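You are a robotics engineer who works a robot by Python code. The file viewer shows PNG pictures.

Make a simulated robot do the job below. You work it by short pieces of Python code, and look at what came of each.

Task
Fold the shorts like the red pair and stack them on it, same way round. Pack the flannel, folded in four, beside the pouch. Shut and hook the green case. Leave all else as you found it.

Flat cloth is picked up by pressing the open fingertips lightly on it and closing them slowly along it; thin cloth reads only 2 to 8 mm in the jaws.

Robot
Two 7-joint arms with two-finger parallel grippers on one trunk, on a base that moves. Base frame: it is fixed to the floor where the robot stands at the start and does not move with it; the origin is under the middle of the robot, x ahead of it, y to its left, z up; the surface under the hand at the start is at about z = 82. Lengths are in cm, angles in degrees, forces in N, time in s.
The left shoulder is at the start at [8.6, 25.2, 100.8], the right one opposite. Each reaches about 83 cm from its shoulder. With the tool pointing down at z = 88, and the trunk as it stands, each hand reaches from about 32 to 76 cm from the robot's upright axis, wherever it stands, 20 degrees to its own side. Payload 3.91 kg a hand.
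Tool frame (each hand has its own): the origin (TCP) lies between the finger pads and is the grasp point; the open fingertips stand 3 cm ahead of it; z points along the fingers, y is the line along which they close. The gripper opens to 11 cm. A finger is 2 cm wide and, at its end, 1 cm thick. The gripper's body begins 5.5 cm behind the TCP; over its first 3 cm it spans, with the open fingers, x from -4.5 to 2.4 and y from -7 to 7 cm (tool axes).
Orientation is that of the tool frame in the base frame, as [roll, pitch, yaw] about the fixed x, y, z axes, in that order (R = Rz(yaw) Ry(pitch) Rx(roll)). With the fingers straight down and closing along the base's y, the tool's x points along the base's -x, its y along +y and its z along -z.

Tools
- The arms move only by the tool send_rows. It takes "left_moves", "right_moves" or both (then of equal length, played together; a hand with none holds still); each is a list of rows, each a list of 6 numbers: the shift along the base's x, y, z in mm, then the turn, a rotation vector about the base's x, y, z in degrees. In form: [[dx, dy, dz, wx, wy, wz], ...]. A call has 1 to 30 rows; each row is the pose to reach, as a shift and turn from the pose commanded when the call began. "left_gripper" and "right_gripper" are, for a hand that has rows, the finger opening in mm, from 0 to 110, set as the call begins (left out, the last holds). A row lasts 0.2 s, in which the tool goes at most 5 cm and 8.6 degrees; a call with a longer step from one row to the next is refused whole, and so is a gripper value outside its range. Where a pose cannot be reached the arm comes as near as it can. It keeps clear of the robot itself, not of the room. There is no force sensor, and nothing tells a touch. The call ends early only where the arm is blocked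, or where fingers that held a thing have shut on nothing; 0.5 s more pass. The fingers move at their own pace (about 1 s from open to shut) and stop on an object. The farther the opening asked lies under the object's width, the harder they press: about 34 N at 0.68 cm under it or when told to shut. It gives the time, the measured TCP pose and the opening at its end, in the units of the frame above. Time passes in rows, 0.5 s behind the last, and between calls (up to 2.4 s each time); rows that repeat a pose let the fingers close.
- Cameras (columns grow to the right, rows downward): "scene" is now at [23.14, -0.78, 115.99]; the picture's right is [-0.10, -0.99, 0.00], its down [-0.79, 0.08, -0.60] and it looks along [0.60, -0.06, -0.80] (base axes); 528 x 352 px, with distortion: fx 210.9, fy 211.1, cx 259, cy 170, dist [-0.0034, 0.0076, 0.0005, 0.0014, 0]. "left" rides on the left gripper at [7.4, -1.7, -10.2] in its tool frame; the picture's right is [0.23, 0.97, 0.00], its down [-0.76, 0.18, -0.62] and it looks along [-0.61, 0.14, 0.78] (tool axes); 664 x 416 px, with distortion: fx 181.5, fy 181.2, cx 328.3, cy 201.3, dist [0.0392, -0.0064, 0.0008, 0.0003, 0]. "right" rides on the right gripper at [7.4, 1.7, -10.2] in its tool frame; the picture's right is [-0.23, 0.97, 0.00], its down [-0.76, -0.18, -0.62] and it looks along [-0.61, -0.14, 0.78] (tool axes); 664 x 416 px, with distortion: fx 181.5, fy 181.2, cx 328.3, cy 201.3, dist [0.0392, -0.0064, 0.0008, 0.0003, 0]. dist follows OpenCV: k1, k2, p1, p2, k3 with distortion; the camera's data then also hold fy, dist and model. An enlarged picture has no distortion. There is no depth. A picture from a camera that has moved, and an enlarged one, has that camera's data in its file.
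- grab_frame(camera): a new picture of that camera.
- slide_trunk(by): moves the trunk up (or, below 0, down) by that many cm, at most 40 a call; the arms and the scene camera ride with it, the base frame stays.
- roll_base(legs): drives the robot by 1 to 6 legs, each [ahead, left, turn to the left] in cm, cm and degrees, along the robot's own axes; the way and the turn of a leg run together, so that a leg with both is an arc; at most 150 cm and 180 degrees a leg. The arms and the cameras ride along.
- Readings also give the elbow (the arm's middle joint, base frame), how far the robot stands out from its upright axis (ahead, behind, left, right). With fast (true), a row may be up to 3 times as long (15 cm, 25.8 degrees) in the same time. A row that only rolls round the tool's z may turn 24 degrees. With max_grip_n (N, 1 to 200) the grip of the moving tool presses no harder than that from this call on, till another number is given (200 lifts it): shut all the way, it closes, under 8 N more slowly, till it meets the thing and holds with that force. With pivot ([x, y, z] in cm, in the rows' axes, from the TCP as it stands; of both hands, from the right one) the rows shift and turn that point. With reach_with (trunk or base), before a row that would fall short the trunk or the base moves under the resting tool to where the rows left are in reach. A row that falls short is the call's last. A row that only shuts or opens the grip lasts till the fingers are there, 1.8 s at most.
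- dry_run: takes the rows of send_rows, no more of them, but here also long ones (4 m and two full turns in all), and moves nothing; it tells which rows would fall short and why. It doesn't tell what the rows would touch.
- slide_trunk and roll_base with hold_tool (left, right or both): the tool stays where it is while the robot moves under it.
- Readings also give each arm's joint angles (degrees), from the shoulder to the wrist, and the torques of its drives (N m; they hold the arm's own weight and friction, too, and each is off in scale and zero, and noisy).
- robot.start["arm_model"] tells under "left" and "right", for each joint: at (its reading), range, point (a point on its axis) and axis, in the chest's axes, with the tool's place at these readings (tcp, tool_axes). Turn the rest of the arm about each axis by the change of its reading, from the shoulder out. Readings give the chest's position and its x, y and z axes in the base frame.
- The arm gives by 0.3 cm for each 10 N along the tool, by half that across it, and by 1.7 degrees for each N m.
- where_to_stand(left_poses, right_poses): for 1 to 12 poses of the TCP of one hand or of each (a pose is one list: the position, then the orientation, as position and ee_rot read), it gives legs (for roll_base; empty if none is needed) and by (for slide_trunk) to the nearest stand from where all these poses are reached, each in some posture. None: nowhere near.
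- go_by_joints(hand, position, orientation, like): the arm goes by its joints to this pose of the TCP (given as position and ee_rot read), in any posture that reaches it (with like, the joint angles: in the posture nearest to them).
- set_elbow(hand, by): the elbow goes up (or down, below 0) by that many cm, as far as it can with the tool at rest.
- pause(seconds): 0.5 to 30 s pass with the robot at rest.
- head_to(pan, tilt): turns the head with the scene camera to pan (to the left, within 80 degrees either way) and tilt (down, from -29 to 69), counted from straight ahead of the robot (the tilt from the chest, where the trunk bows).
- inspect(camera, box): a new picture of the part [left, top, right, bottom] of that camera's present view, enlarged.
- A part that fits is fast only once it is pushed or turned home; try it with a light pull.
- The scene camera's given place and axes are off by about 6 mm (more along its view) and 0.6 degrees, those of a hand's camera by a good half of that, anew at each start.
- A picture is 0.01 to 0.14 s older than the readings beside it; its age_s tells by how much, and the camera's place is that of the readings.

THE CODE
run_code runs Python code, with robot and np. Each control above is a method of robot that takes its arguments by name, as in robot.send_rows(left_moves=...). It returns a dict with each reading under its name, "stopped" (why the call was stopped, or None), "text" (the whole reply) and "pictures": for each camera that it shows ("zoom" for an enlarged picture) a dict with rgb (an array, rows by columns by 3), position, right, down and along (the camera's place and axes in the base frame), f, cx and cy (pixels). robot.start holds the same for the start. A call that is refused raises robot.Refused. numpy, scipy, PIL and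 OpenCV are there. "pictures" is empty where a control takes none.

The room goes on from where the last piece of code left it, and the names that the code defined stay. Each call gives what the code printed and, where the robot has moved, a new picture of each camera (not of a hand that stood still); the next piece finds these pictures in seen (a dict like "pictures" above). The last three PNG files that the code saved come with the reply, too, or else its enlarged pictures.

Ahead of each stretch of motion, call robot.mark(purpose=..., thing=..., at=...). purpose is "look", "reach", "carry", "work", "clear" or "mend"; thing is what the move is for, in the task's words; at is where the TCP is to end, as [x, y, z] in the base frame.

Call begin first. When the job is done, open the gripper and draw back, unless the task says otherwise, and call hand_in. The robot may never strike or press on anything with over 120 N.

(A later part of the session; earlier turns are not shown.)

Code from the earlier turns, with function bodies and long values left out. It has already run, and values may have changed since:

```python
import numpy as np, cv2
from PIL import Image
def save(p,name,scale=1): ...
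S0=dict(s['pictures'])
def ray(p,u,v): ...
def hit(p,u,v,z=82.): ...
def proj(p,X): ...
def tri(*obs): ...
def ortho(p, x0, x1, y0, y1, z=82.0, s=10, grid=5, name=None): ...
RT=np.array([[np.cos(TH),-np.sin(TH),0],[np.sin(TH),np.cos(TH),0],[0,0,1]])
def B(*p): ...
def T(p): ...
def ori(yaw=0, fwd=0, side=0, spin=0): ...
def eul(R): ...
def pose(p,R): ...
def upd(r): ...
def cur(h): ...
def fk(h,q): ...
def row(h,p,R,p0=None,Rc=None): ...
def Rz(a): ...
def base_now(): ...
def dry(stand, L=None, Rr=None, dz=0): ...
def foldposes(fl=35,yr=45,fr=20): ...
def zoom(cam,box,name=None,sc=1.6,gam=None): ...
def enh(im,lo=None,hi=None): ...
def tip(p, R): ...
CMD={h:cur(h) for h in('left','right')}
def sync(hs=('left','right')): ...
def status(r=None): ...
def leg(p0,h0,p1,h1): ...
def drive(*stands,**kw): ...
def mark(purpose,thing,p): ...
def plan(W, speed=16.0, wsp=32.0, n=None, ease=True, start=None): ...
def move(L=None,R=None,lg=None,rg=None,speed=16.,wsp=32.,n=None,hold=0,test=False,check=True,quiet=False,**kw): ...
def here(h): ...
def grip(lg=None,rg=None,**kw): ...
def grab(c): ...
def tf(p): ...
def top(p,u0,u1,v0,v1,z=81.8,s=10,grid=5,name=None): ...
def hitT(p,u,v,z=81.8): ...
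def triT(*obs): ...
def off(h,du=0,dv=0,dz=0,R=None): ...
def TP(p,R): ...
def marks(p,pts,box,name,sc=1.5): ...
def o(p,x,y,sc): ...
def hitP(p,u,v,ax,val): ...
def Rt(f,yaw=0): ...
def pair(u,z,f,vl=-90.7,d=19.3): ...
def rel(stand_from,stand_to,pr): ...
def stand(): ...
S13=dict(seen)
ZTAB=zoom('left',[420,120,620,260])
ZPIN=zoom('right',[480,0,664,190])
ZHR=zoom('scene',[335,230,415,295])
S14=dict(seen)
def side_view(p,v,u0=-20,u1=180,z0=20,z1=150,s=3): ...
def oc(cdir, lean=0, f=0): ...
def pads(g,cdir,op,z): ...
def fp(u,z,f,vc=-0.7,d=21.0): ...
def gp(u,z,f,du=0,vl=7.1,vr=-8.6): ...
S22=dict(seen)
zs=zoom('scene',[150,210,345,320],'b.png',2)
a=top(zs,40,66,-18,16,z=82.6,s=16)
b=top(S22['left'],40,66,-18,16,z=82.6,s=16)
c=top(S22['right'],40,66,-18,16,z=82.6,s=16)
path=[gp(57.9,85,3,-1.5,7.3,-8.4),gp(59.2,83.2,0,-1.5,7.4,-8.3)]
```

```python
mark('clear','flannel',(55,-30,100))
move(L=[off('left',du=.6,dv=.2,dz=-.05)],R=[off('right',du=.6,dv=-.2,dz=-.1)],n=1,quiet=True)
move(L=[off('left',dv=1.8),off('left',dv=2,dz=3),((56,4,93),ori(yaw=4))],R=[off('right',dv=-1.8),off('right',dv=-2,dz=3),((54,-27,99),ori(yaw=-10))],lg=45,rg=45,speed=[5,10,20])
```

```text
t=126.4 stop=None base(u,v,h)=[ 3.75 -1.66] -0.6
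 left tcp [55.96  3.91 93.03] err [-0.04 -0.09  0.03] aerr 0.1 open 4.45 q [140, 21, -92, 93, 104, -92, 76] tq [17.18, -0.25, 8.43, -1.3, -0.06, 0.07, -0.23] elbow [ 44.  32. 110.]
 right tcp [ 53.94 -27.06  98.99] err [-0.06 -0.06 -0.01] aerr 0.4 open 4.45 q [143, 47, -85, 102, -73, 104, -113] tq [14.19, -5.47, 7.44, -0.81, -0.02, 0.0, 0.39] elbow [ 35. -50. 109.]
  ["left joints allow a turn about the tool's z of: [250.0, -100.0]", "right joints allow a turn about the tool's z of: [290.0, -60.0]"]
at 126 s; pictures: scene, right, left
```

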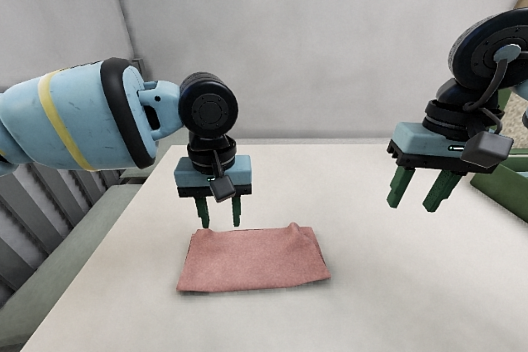

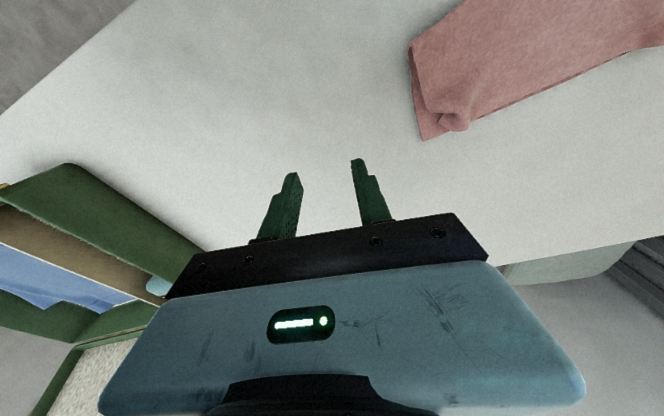

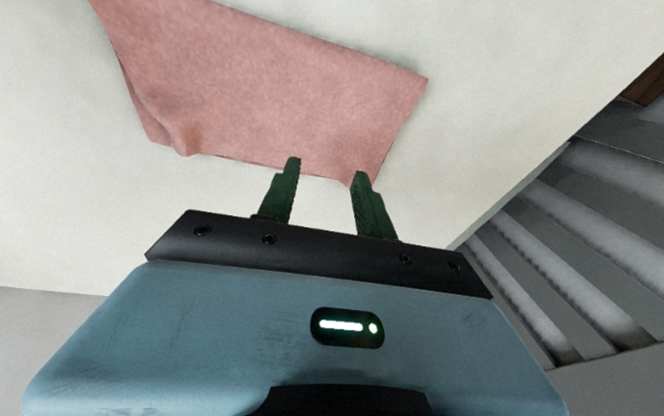

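```python
S23=dict(seen)
zs=zoom('scene',[150,210,345,320],'b.png',2)
a=top(zs,40,66,-18,16,z=83,s=18); b=top(S23['left'],40,66,-18,16,z=83,s=18); Image.fromarray(np.hstack([a,b])).save('a.png')
```

```text
at 126 s; pictures: b.png, a.png
```

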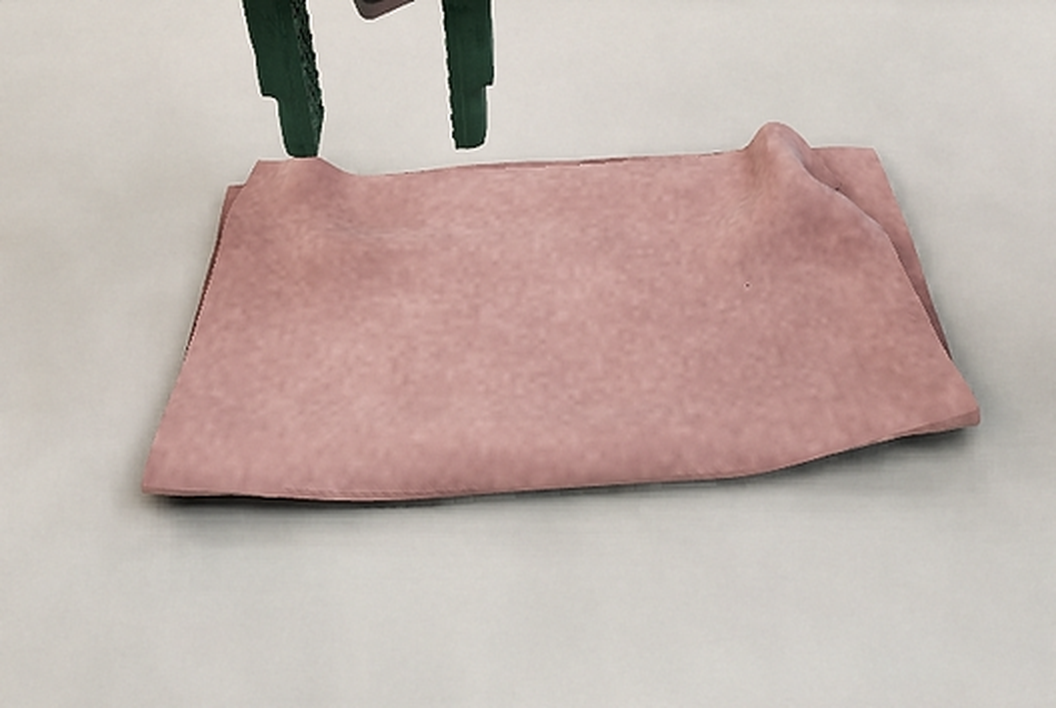

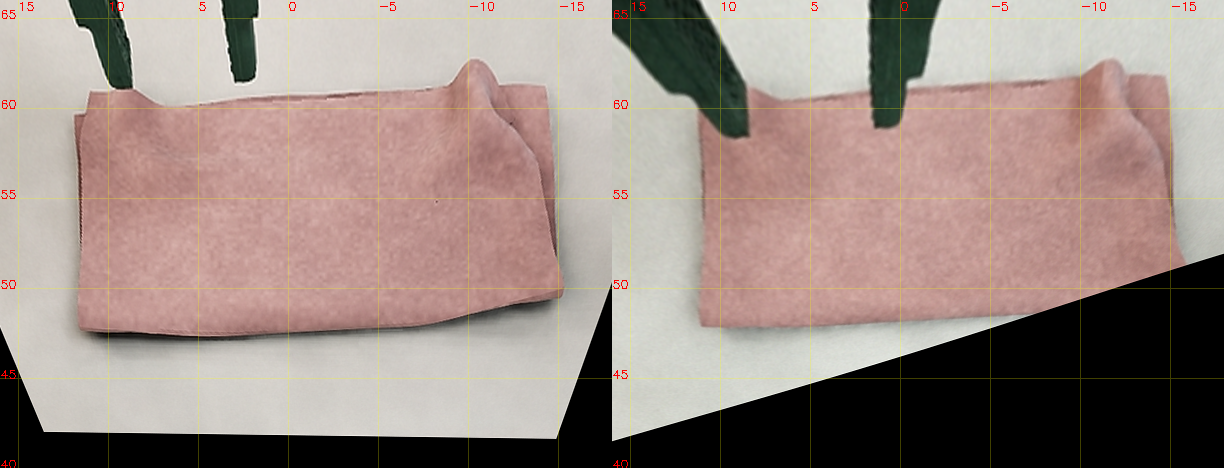

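```python
zoom('right',[395,50,515,150],'a.png',1.5); zoom('left',[120,80,230,170],'b.png',1.5);
```

```text
at 126 s; pictures: a.png, b.png
```

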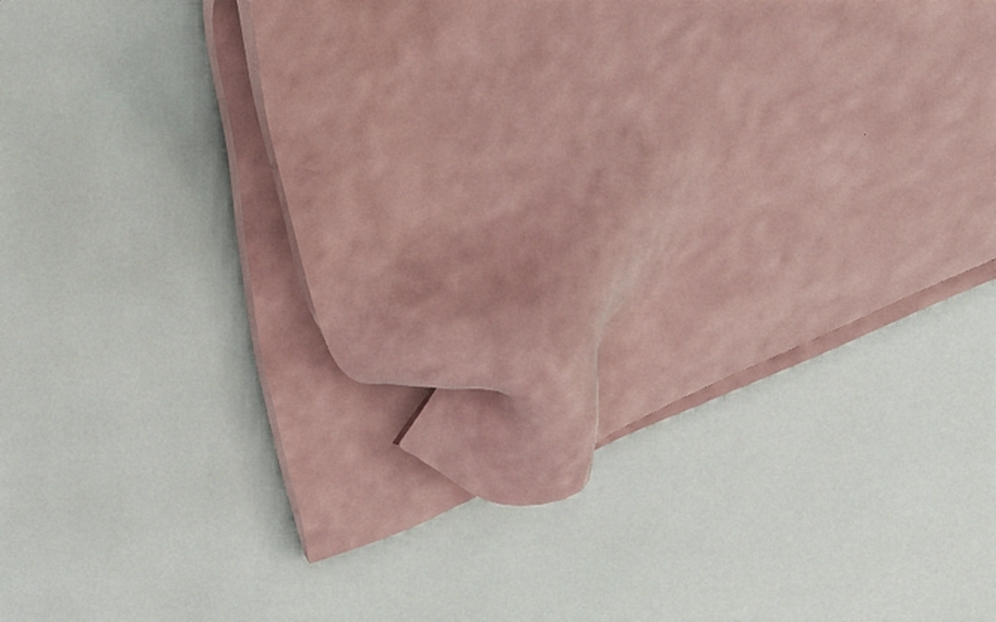

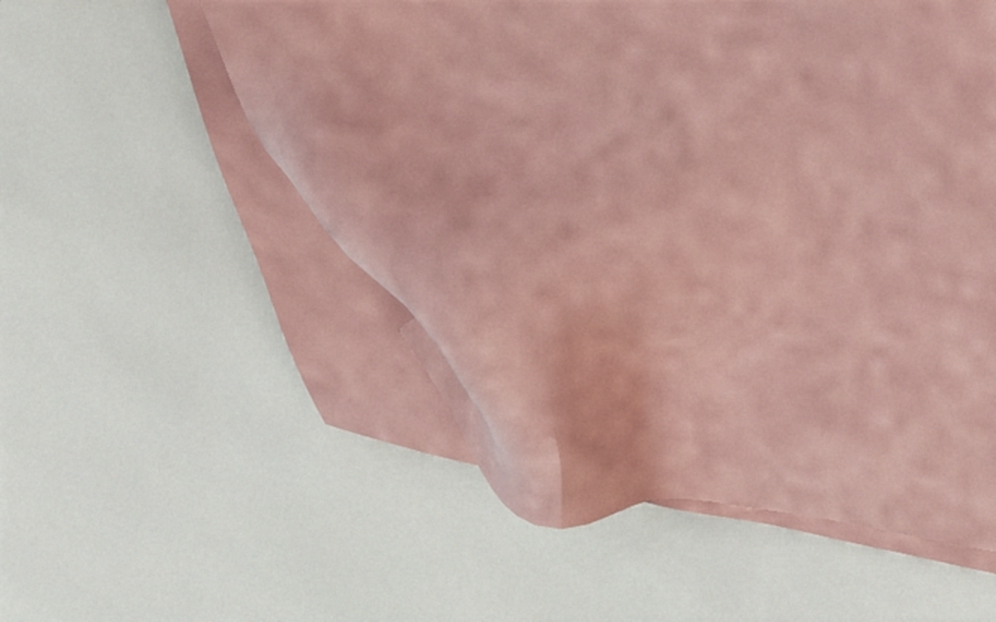

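```python
Rm=ori(yaw=3.5)
mark('reach','flannel',(54.6,-1.8,85.6))
move(L=[TP((54.6,-1.8,85.5),Rm),TP((54.6,-1.8,82.6),Rm)],lg=80,speed=[10,4])
mark('work','flannel',(54.6,-1.8,85.6))
move(L=[off('left')],lg=0,n=1,hold=6,max_grip_n=30)
zoom('scene',[150,190,345,320],'b.png',2);zoom('left',[200,30,460,230],'c.png',1.6);
```

```text
t=128.5 stop=None base(u,v,h)=[ 3.76 -1.66] -0.6
 left tcp [54.56 -1.84 85.85] err [-0.04 -0.04  0.25] aerr 0.1 open 8.03 q [134, 13, -95, 92, 99, -86, 82] tq [14.21, 0.42, 6.83, 0.0, -0.11, 0.34, -0.18] elbow [ 46.  28. 106.]
 right tcp [ 53.92 -26.96  99.01] err [-0.08  0.04  0.01] aerr 0.1 open 4.45 q [143, 47, -85, 102, -73, 104, -113] tq [13.61, -4.51, 7.55, -1.16, -0.19, -0.01, 0.4] elbow [ 35. -50. 109.]
  ["left joints allow a turn about the tool's z of: [250.0, -90.0]"]
t=131.9 stop=None base(u,v,h)=[ 3.76 -1.66] -0.6
 left tcp [54.51 -1.86 85.96] err [-0.09 -0.06  0.36] aerr 0.4 open 1.21 q [134, 13, -95, 92, 98, -86, 82] tq [14.04, -0.09, 5.8, -0.19, -0.03, 0.22, -0.21] elbow [ 46.  28. 106.]
 right tcp [ 53.91 -26.97  99.01] err [-0.09  0.03  0.01] aerr 0.1 open 4.45 q [143, 47, -85, 102, -73, 104, -113] tq [14.04, -4.42, 7.52, -0.93, -0.16, 0.02, 0.34] elbow [ 35. -50. 109.]
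  ["left joints allow a turn about the tool's z of: [250.0, -90.0]"]
at 132 s; pictures: scene, left, b.png, c.png
```

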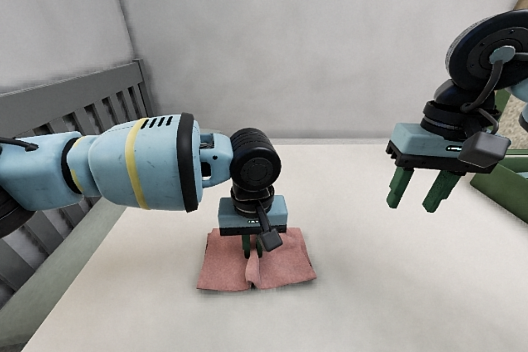

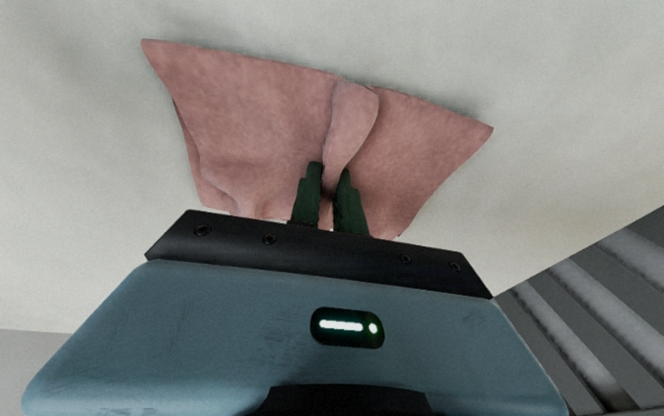

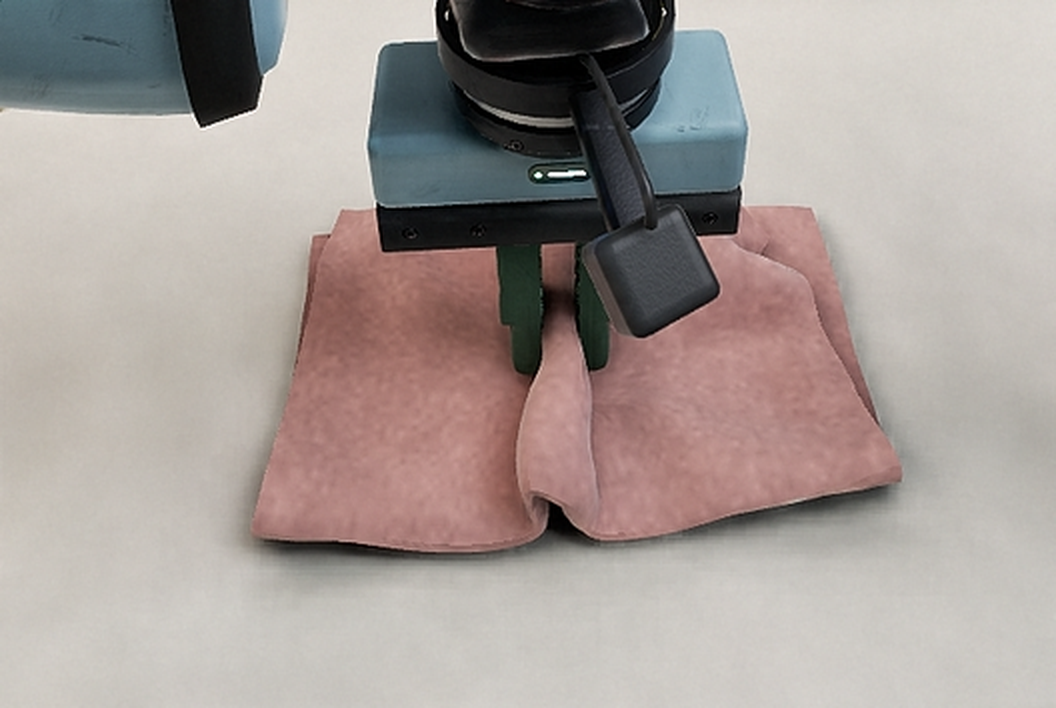

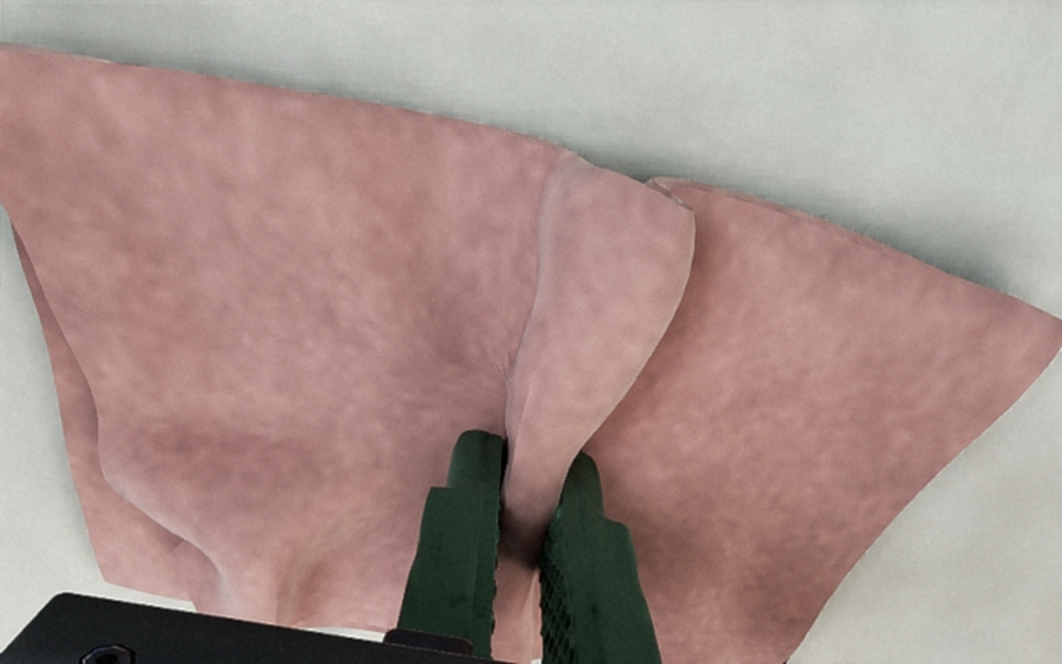

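```python
mark('carry','flannel',(53,-4,107))
move(L=[TP((54.6,-1.8,89),Rm),TP((54.5,-2.5,97),ori(yaw=-35)),TP((54,-4,104),Rt(10))],speed=12,wsp=42)
save(ZTAB,'a.png',1.3); save(ZPIN,'b.png',1.3); save(ZHR,'c.png',1.6)
```

```text
t=135.5 stop=None base(u,v,h)=[ 3.76 -1.66] -0.6
 left tcp [ 53.49  -4.01 106.99] err [ 0.01 -0.01  0.04] aerr 0.1 open 0.94 q [148, 7, -77, 82, 101, -106, -11] tq [15.65, 2.0, 7.91, -1.47, -0.14, 0.11, -0.26] elbow [ 43.  24. 115.]
 right tcp [ 53.96 -26.98  98.98] err [-0.04  0.02 -0.02] aerr 0.1 open 4.45 q [143, 47, -85, 102, -73, 104, -113] tq [14.3, -4.52, 7.39, -0.95, -0.2, 0.01, 0.45] elbow [ 35. -50. 109.]
  ["left joints allow a turn about the tool's z of: [160.0, -190.0]"]
at 136 s; pictures: scene, left, a.png, b.png, c.png
```

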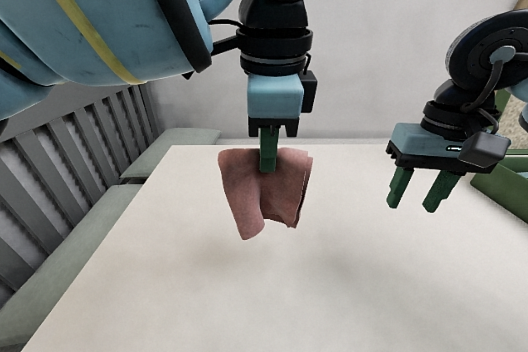

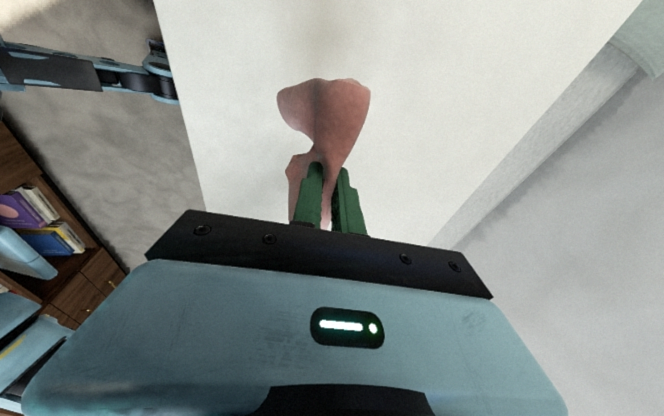

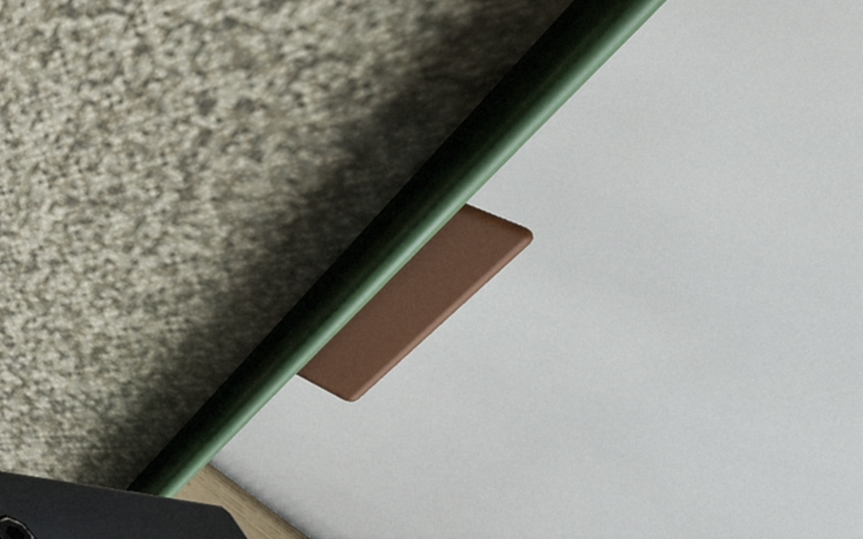

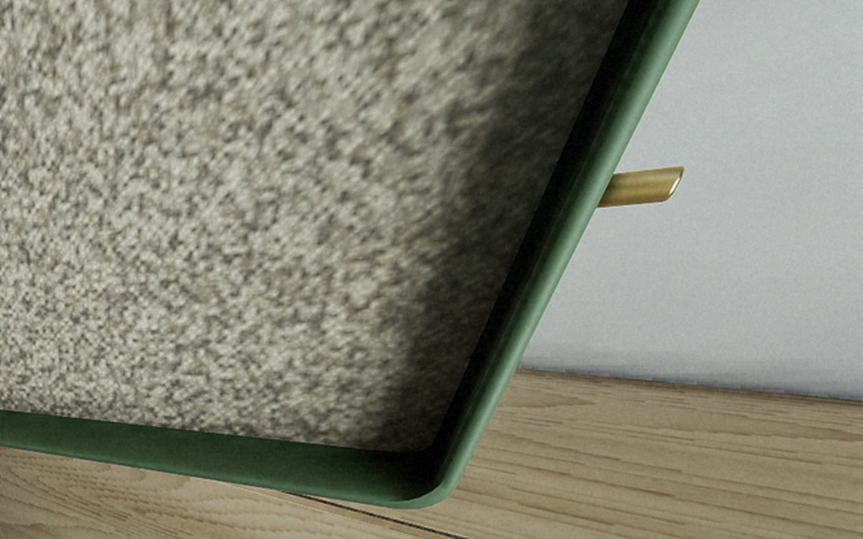

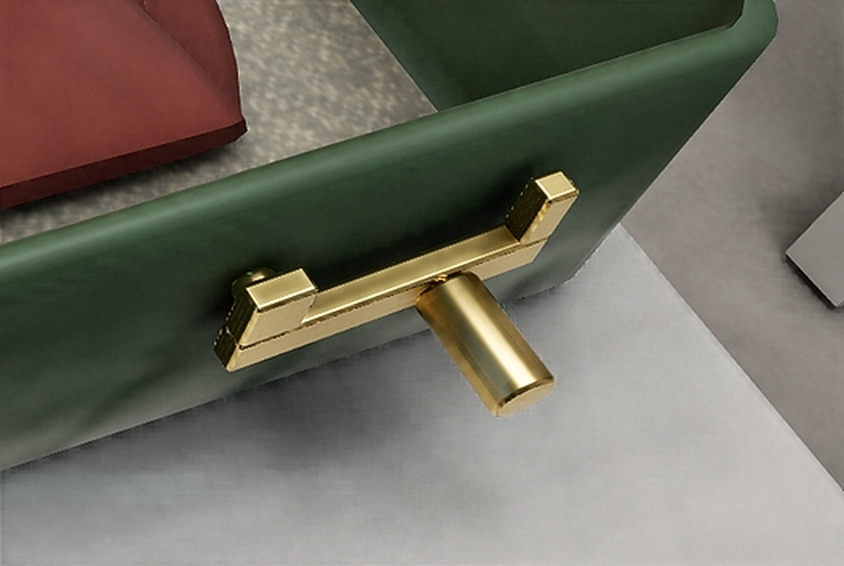

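```python
print('lid top R',hitP(S13['right'],527,177,1,-119.4),'rim R',hitP(S14['right'],503,187,1,-119.4),hitP(S14['right'],664,283,1,-119.4))
print('scene R rim',hitP(S13['scene'],309,121,1,-119.4),hitP(S13['scene'],319,0,1,-119.4),'L rim',hitP(S13['scene'],81,149,1,-65.7),hitP(S13['scene'],5,0,1,-65.7))
print('left cam',hitP(S0['right'],88,327,1,-65.7),hitP(S0['right'],39,416,1,-65.7))
HG=np.array([79.0,91.1])
def lidpose(a,r=20,t=2.0,v=-67.3,psi=30,flip=False):
    # a: opening angle; r: radius; t: offset along the lid's outward normal; fingers point to -v and by psi outward along the lid
    e=np.array([-np.cos(np.radians(a)),0,np.sin(np.radians(a))]); n=np.array([np.sin(np.radians(a)),0,np.cos(np.radians(a))])
    p=np.array([HG[0],v,HG[1]])+r*e+t*n
    z=np.cos(np.radians(psi))*np.array([0,-1.,0])+np.sin(np.radians(psi))*e
    y=-n if flip else n; x=np.cross(y,z)
    R=RT@np.stack([x,y,z],1); return TP(p,R)
for st in((13,-72,0),(14,-68,-15),(14,-72,-25)):
  for psi in(10,30):
    for fl in(False,True):
        P=[((60,-58,105),ori(side=-50,yaw=0 if fl else 0))]+[lidpose(a,psi=psi,flip=fl) for a in(98,80,60,40,20,3)]
        print(st,psi,fl,'cam dir',np.round(RT.T@P[1][1][:,0],1),dry(st,L=P)[:230].replace('left hand would fall short',''))
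zoom('scene',[190,120,340,255],'a.png',1.6);
```

```text
lid top R [  87.54 -119.4   125.77] rim R [  79.62 -119.4    91.98] [  82.75 -119.4   105.81]
scene R rim [  79.46 -119.4    91.82] [  83.56 -119.4   117.28] L rim [ 79.11 -65.7   93.02] [ 84.5  -65.7  117.19]
left cam [ 58.74 -65.7  103.51] [ 61.72 -65.7  114.06]
(13, -72, 0) 10 False cam dir [-0.1 -0.2 -1. ] every row is in reach
(13, -72, 0) 10 True cam dir [0.1 0.2 1. ] : row 3, 4, 5 (row 3: the arm is stretched; short by 3.0 cm and 177.0 degrees; another posture of the arm reaches the last pose; with reach_with the robot looks for a place from which the rows are in reac
(13, -72, 0) 30 False cam dir [-0.1 -0.5 -0.9] every row is in reach
(13, -72, 0) 30 True cam dir [0.1 0.5 0.9] : row 3, 4, 5, 6 (row 3: the arm is stretched; short by 2.8 cm and 176.0 degrees; another posture of the arm reaches the last pose; with reach_with the robot looks for a place from which the rows are in r
(14, -68, -15) 10 False cam dir [-0.1 -0.2 -1. ] every row is in reach
(14, -68, -15) 10 True cam dir [0.1 0.2 1. ] every row is in reach
(14, -68, -15) 30 False cam dir [-0.1 -0.5 -0.9] every row is in reach
(14, -68, -15) 30 True cam dir [0.1 0.5 0.9] : row 4 (row 4: joint 5, 6 at its end (1 is at the shoulder); short by 1.8 cm and 106.0 degrees; another posture of the arm reaches the last pose; with reach_with the robot looks for a place from which th
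(14, -72, -25) 10 False cam dir [-0.1 -0.2 -1. ] every row is in reach
(14, -72, -25) 10 True cam dir [0.1 0.2 1. ] : row 2, 3, 4 (row 2: joint 7 at its end (1 is at the shoulder); short by 2.8 cm and 29.0 degrees; another posture of the arm reaches the last pose; with reach_with the robot looks for a place from which 
(14, -72, -25) 30 False cam dir [-0.1 -0.5 -0.9] : row 2, 3, 4, 5, 6, 7 (row 2: joint 5 at its end (1 is at the shoulder); short by 9.0 cm and 43.0 degrees; another posture of the arm reaches the last pose; with reach_with the robot looks for a place fr
(14, -72, -25) 30 True cam dir [0.1 0.5 0.9] : row 4 (row 4: joint 5, 6 at its end (1 is at the shoulder); short by 1.8 cm and 106.0 degrees; another posture of the arm reaches the last pose; with reach_with the robot looks for a place from which th
at 136 s; pictures: scene, a.png
```

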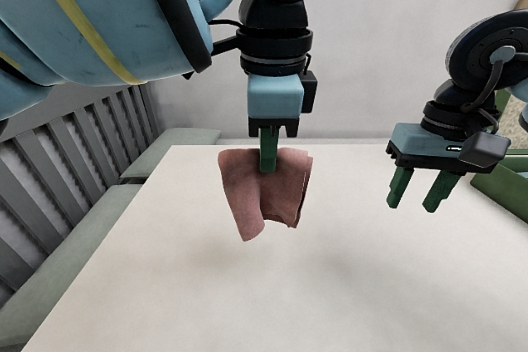

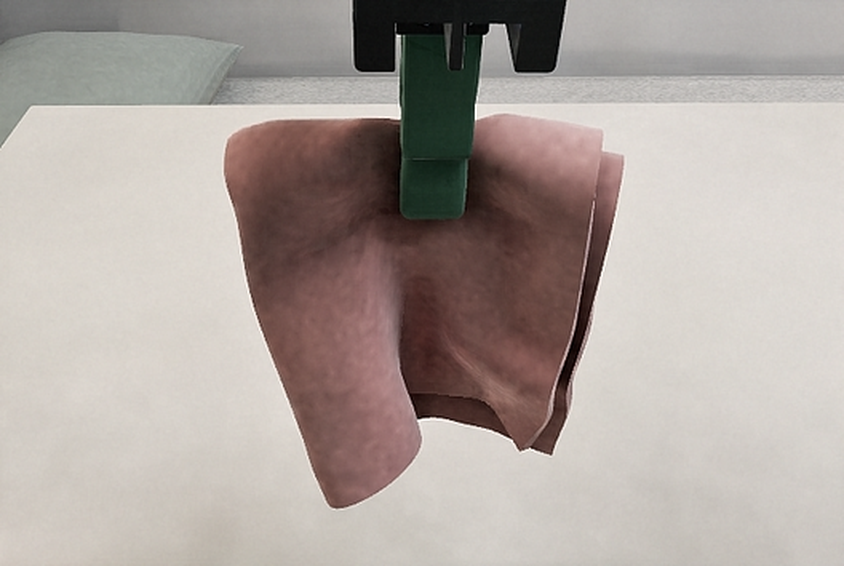

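```python
mark('carry','flannel',(63,-75.5,107))
drive((12.5,-73,0))
r=upd(robot.head_to(pan=-5,tilt=42))
```

```text
t=142.5 stop=None base(u,v,h)=[ 12.45 -72.87] 0.0
 left tcp [ 61.86 -74.63 106.95] err [0. 0. 0.] aerr 0.0 open 0.94 q [148, 7, -77, 82, 101, -106, -11] tq [16.35, 2.34, 7.85, -1.45, -0.21, 0.08, -0.27] elbow [ 51. -46. 115.]
 right tcp [ 62.62 -97.62  98.97] err [0. 0. 0.] aerr 0.0 open 4.45 q [143, 47, -85, 102, -73, 104, -113] tq [14.11, -4.92, 7.43, -0.75, -0.22, 0.04, 0.39] elbow [  44. -121.  109.]
at 144 s; pictures: scene, right, left
```

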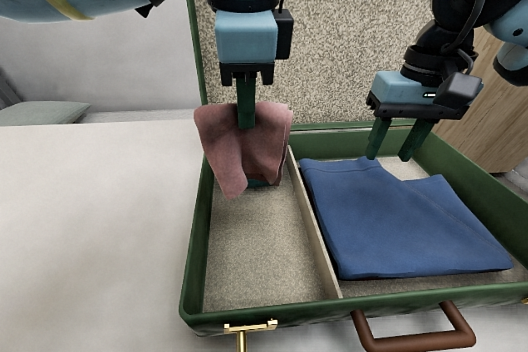

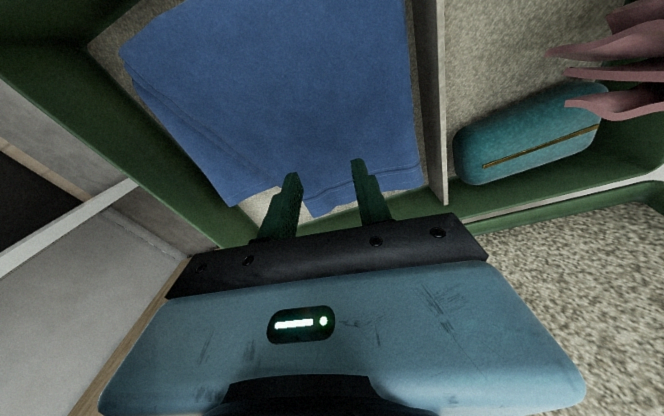

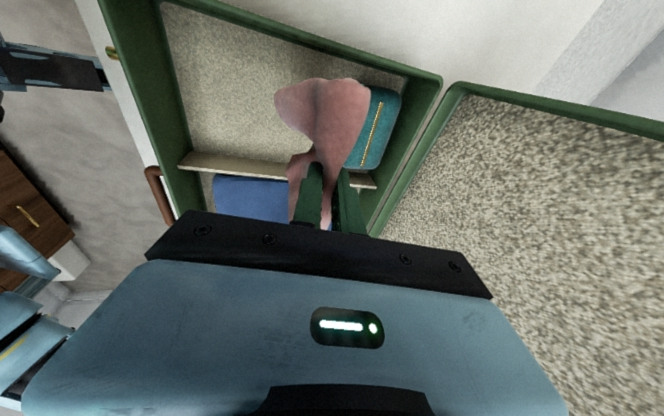

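```python
def lp(u,z,f,v=-75.4): return TP((u,v,z),Rt(f))
mark('carry','flannel',lp(58.5,89.5,35)[0])
move(L=[lp(61.5,98,32),lp(62.8,93.3,42),lp(60.8,91.3,40),lp(58.3,89.5,35)],speed=9,wsp=30)
zoom('left',[220,40,440,230],'b.png',1.6);
```

```text
t=146.8 stop=None base(u,v,h)=[ 12.45 -72.88] 0.0
 left tcp [ 56.53 -75.38  92.  ] err [-0.05  0.02  0.04] aerr 0.1 open 0.94 q [141, 9, -92, 119, 72, -94, 20] tq [13.61, 1.56, 8.36, -1.48, -0.48, -0.03, -0.18] elbow [ 53. -45. 111.]
 right tcp [ 62.6  -97.65  99.  ] err [-0.02 -0.03  0.03] aerr 0.0 open 4.45 q [143, 47, -85, 102, -73, 104, -113] tq [13.95, -5.33, 7.77, -0.8, -0.17, 0.05, 0.47] elbow [  44. -121.  109.]
  ["left joints allow a turn about the tool's z of: [190.0, -160.0]"]
at 147 s; pictures: scene, left, b.png
```

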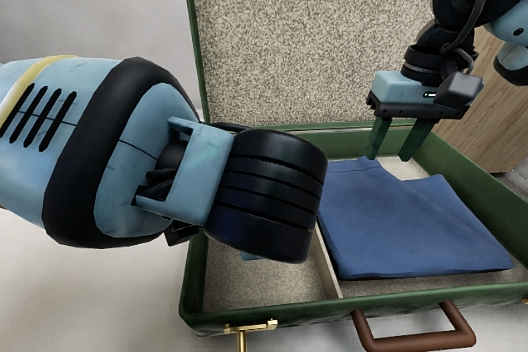

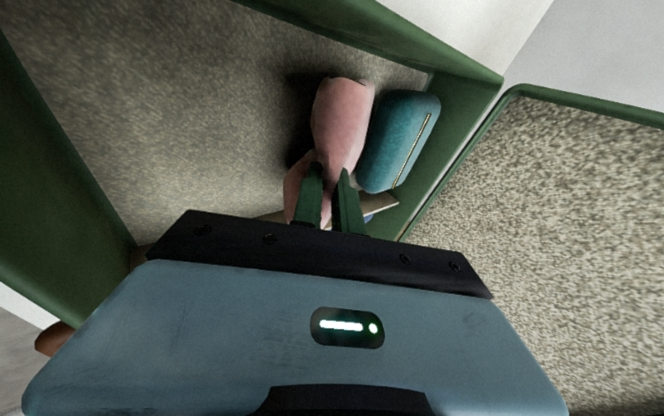

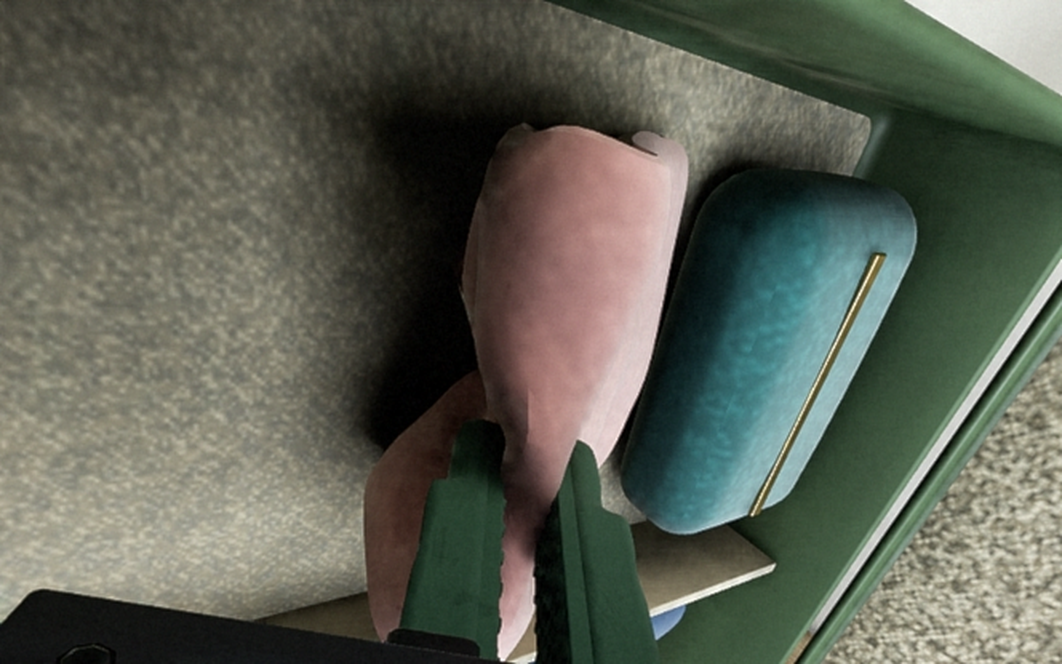

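```python
mark('carry','flannel',lp(53.3,85.8,15)[0])
move(L=[lp(55.3,87.6,26),lp(53.3,85.8,15)],speed=7,wsp=28)
zoom('left',[220,40,460,230],'b.png',1.6);zoom('right',[420,0,664,190],'c.png',1.6);
```

```text
t=148.3 stop=None base(u,v,h)=[ 12.45 -72.88] 0.0
 left tcp [ 52.5  -75.37  88.78] err [-0.02  0.03  0.08] aerr 0.4 open 0.94 q [134, 10, -87, 116, 86, -93, 16] tq [14.42, 0.48, 8.11, -1.07, -0.26, 0.12, -0.1] elbow [ 54. -45. 107.]
 right tcp [ 62.6  -97.63  98.99] err [-0.02 -0.01  0.02] aerr 0.0 open 4.45 q [143, 47, -85, 102, -73, 104, -113] tq [14.54, -4.37, 7.6, -1.02, -0.18, 0.08, 0.44] elbow [  44. -121.  109.]
  ["left joints allow a turn about the tool's z of: [180.0, -160.0]"]
at 148 s; pictures: scene, left, b.png, c.png
```

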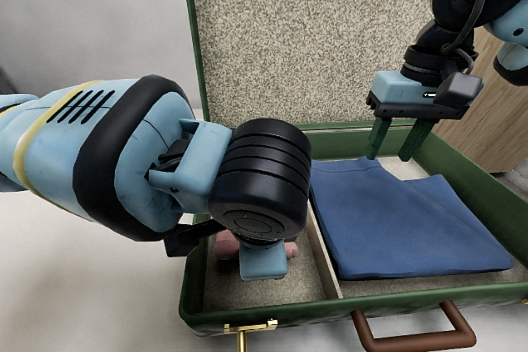

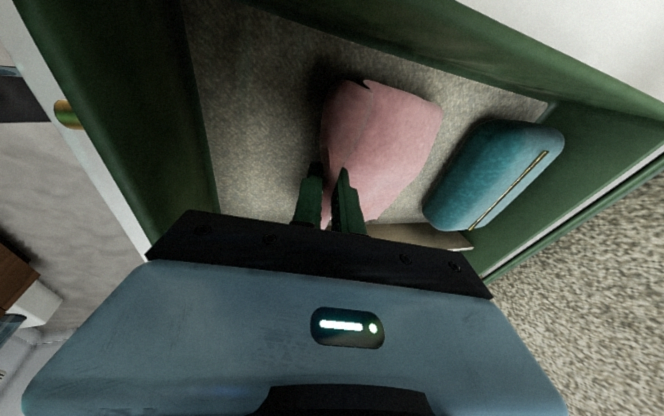

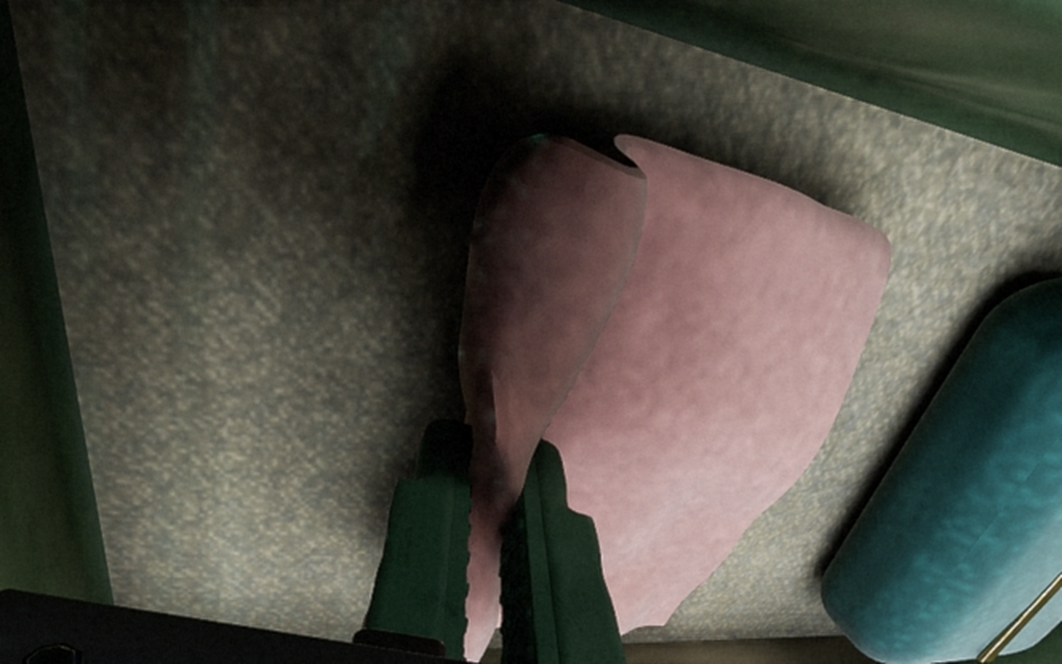

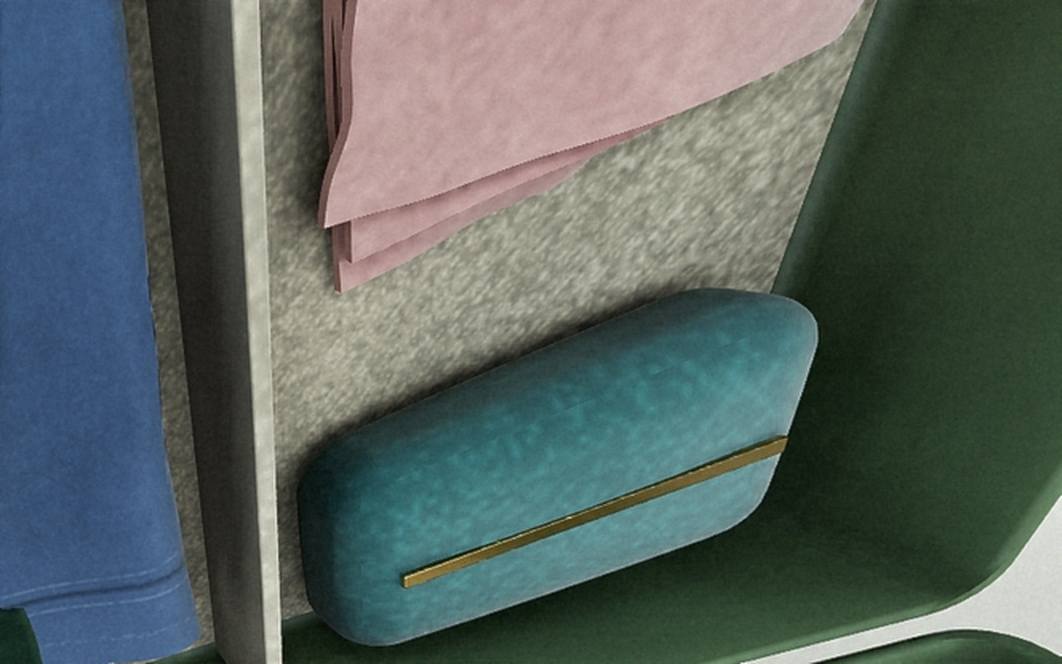

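```python
mark('clear','flannel',(56,-60,101))
move(L=[lp(53,86.1,8,-75.0),lp(50.8,86.2,0,-74.6),lp(49.3,87.3,0,-74.4),lp(49.5,94,0,-73),TP((56,-60,98),ori(yaw=-45,side=-10))],lg=34,speed=[2,5,5,12,16],wsp=35)
```

```text
t=152.0 stop=None base(u,v,h)=[ 12.45 -72.88] 0.0
 left tcp [ 56.33 -59.58 100.93] err [-0.03  0.05 -0.02] aerr 0.2 open 3.43 q [140, 37, -75, 107, 117, -102, 32] tq [15.38, -1.19, 7.8, -1.11, 0.0, 0.11, -0.14] elbow [ 48. -30. 109.]
 right tcp [ 62.6  -97.64  99.  ] err [-0.02 -0.02  0.03] aerr 0.1 open 4.45 q [143, 47, -85, 102, -73, 104, -113] tq [14.17, -4.96, 7.7, -0.78, -0.2, 0.06, 0.38] elbow [  44. -121.  109.]
  ["left joints allow a turn about the tool's z of: [210.0, -150.0]"]
at 152 s; pictures: scene, left
```

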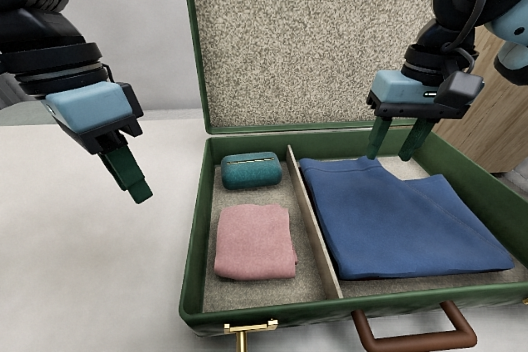

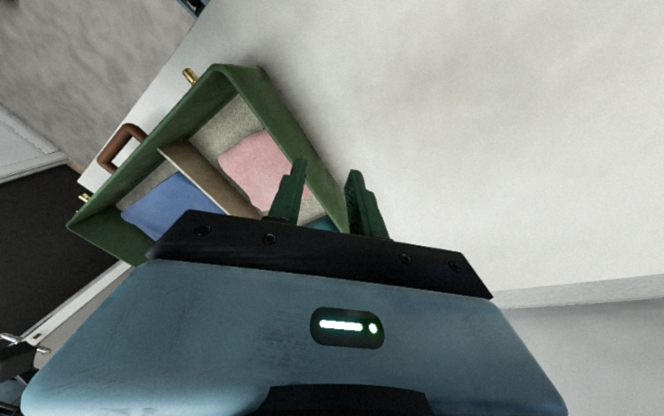

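```python
S24=dict(seen)
zs=zoom('scene',[180,140,340,300],'a.png',1.8)
a=top(zs,42,80,-90,-62,z=84.3,s=16); Image.fromarray(a).save('b.png')
ZH2=zoom('scene',[205,300,295,352],'c.png',1.8)
print('L rim',hitP(S24['scene'],207,131,1,-65.7),hitP(S24['scene'],187,0,1,-65.7))
print('lid inner edge (S14 left)',hitP(S14['left'],515,198,1,-65.7),hitP(S14['left'],664,322,1,-65.7))
```

```text
L rim [ 78.89 -65.7   92.64] [ 82.99 -65.7  115.57]
lid inner edge (S14 left) [ 82.39 -65.7   90.11] [ 86.02 -65.7  106.14]
at 152 s; pictures: a.png, b.png, c.png
```

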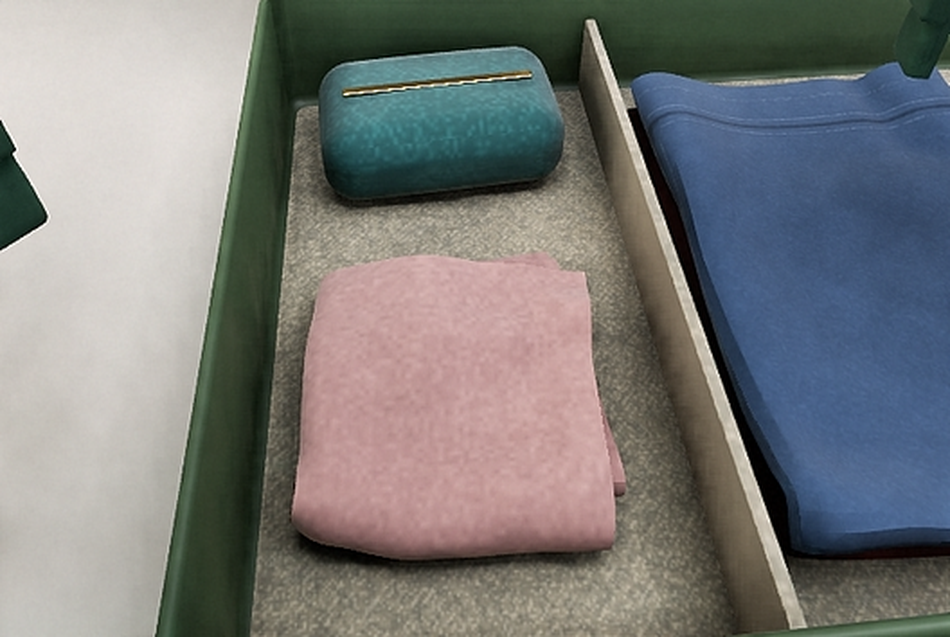

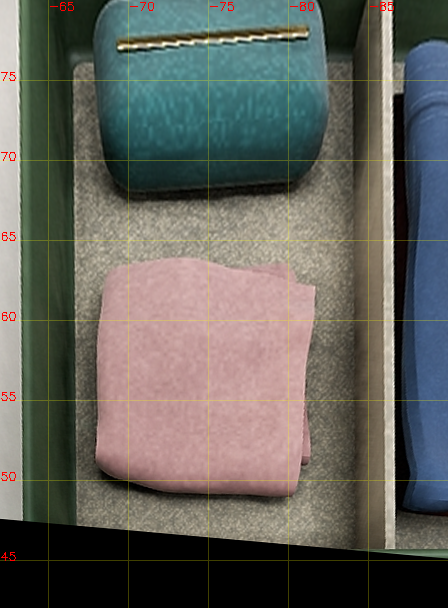

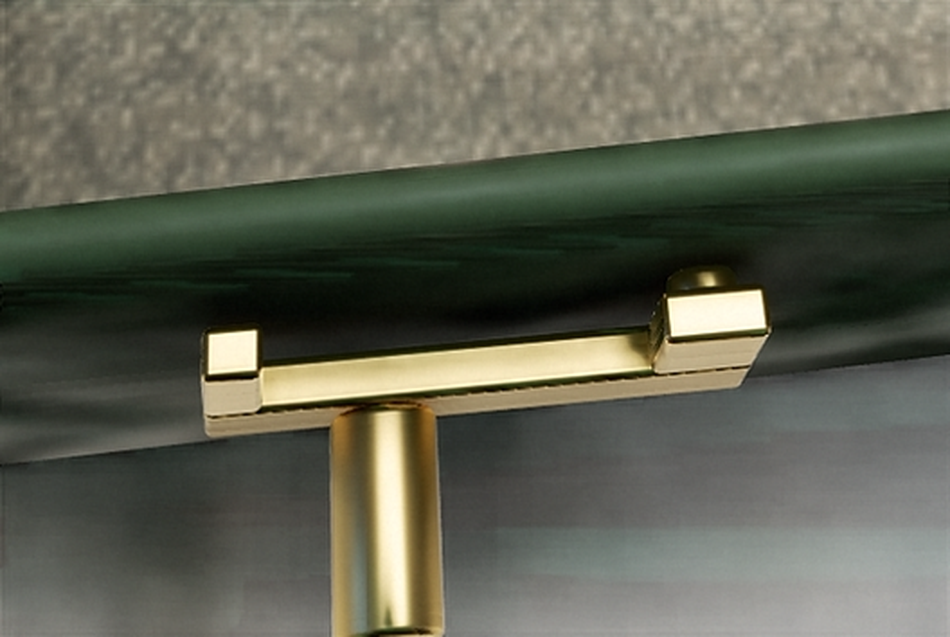

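```python
HG=np.array([79.55,91.0])
def lidpose(a,r=22,t=1.55,v=-67.3,psi=25,lam=0):
    e=np.array([-np.cos(np.radians(a)),0,np.sin(np.radians(a))]); n=np.array([np.sin(np.radians(a)),0,np.cos(np.radians(a))])
    p=np.array([HG[0],v,HG[1]])+r*e+t*n
    z=np.cos(np.radians(psi))*np.array([0,-1.,0])+np.sin(np.radians(psi))*e
    z2=np.cos(np.radians(lam))*z+np.sin(np.radians(lam))*n; y=np.cos(np.radians(lam))*n-np.sin(np.radians(lam))*z
    return TP(p,RT@np.stack([np.cross(y,z2),y,z2],1))
print('door',hitT(S13['scene'],418,265,0),hitT(S13['scene'],527,208,0),'wardrobe',hitT(S13['scene'],425,156,0))
for r_,psi,lam in((22,20,0),(24,20,8),(24,25,12),(26,25,12)):
    Lw=[((66,-58,106),ori(yaw=-80,fwd=45)),lidpose(103,r_,v=-62,psi=psi,lam=lam),lidpose(103,r_,psi=psi,lam=lam)]+[lidpose(a,r_,psi=psi,lam=lam*a/103) for a in(85,65,45,25,3)]
    print(r_,psi,lam,end=' '); move(L=Lw,test=True)
move(R=[((50,-110,102),ori(yaw=-15)),((33,-126,103),ori(yaw=-30))],test=True)
print(np.round(RT.T@CMD['left'][1],2),np.round(RT.T@lidpose(103)[1],2))
```

```text
door [  63.34 -194.38    0.  ] [  76.16 -301.98    0.  ] wardrobe [ 145.35 -287.55    0.  ]
22 20 0 40 rows: every row is in reach
24 20 8 41 rows: every row is in reach
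24 25 12 42 rows: every row is in reach
26 25 12 42 rows: every row is in reach
15 rows: right hand would fall short: row 8, 9, 10, 11, 12, 13, 14, 15 (row 8: joint 1, 6 at its end (1 is at the shoulder); short by 0.9 cm and 1.0 degrees; another posture of the arm reaches the last pose; with reach_with the robot looks for a place from which the rows are in reach)
[[-0.71  0.7  -0.12]
 [ 0.71  0.7  -0.12]
 [-0.   -0.17 -0.98]] [[-0.2   0.97  0.1 ]
 [-0.42  0.   -0.91]
 [-0.88 -0.22  0.41]]
at 152 s; pictures: scene
```

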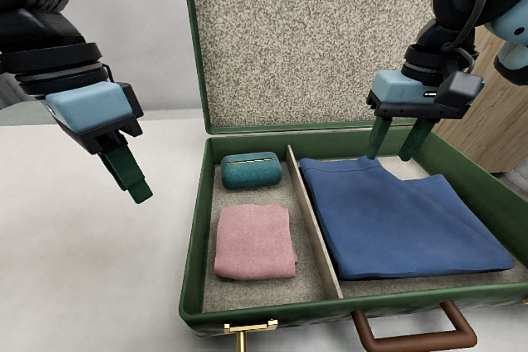

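```python
r_,psi,lam=25,22,10
Lw=[((64,-56,103),ori(spin=-70,side=-40)),((76,-56,109),ori(spin=-88,side=-85,yaw=8)),lidpose(103,r_,v=-61.5,psi=psi,lam=lam)]
for Rw in ([((59,-110,100),ori(yaw=-15)),((50,-126,99),ori(yaw=-25,fwd=-5)),((36,-137,98),ori(yaw=-40))],
           [((59,-110,100),ori(yaw=-15)),((52,-128,98),ori(yaw=-25)),((38,-140,97),ori(yaw=-40,fwd=10))]):
    try:
        mark('reach','green case',Lw[-1][0])
        move(L=Lw,R=Rw,lg=65,speed=18,wsp=38); break
    except RuntimeError as e: print(e)
r=upd(robot.head_to(pan=0,tilt=28))
```

```text
19 rows: right hand would fall short: row 12, 13, 14, 15, 16, 17, 18, 19 (row 12: joint 1, 6 at its end (1 is at the shoulder); short by 1.8 cm and 1.0 degrees; another posture of the arm reaches the last pose; with reach_with the robot looks for a place from which the rows are in reach)
19 rows: right hand would fall short: row 14, 15, 16, 17 (row 14: joint 1, 6 at its end (1 is at the shoulder); short by 3.2 cm and 3.0 degrees; another posture of the arm reaches the last pose; with reach_with the robot looks for a place from which the rows are in reach)
at 153 s; pictures: scene
```

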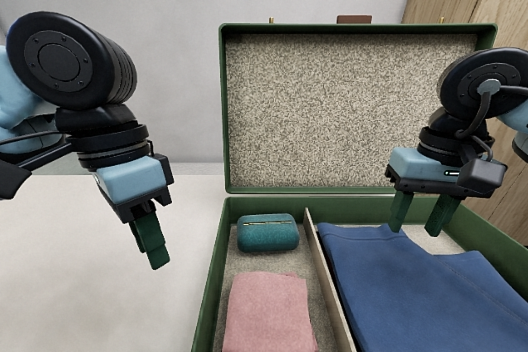

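```python
opts=[[((60,-110,100),ori(yaw=-20,fwd=10)),((54,-128,99),ori(yaw=-40,fwd=25)),((40,-140,96),ori(yaw=-55,fwd=35))],
      [((60,-112,100),ori(yaw=-20,fwd=15)),((54,-132,99),ori(yaw=-40,fwd=35)),((42,-144,96),ori(yaw=-55,fwd=50))],
      [((60,-110,100),ori(yaw=-20,fwd=10)),((54,-128,97),ori(yaw=-40,fwd=25)),((36,-138,90),ori(yaw=-55,fwd=30))]]
for Rw in opts: move(L=Lw,R=Rw,test=True)
S25=dict(seen)
print('lid top',hitP(S25['scene'],220,25,1,-65.7),hitP(S25['scene'],496,25,1,-119.4))
```

```text
23 rows: every row is in reach
22 rows: every row is in reach
24 rows: every row is in reach
lid top [ 86.41 -65.7  125.87] [  87.43 -119.4   125.59]
at 153 s; pictures: scene
```

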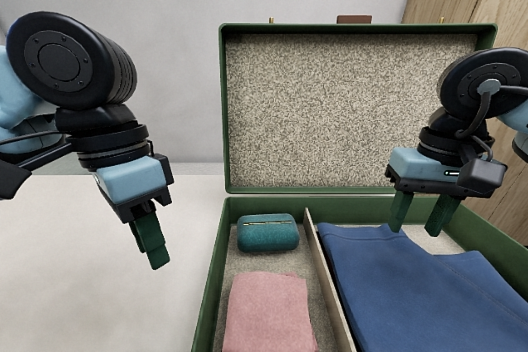

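```python
mark('reach','green case',Lw[-1][0])
move(L=Lw,R=opts[0],lg=65,speed=18,wsp=38)
```

```text
t=157.5 stop=None base(u,v,h)=[ 12.46 -72.88] 0.0
 left tcp [ 85.96 -58.79 114.07] err [ 0.03 -0.02  0.02] aerr 0.2 open 6.51 q [112, 20, -34, 48, 139, -59, -53] tq [20.9, 1.02, 4.74, 5.46, 0.72, 0.47, -0.11] elbow [ 53. -38.  97.]
 right tcp [  40.05 -139.98   96.01] err [0.05 0.02 0.01] aerr 0.2 open 4.45 q [146, 121, -81, 121, -113, 96, -133] tq [-2.32, -9.1, 7.58, 0.44, -0.54, -0.25, 0.44] elbow [   7. -128.   96.]
  ["left joints allow a turn about the tool's z of: [120.0, -230.0]", "right joints allow a turn about the tool's z of: [310.0, -40.0]"]
at 157 s; pictures: scene, right, left
```

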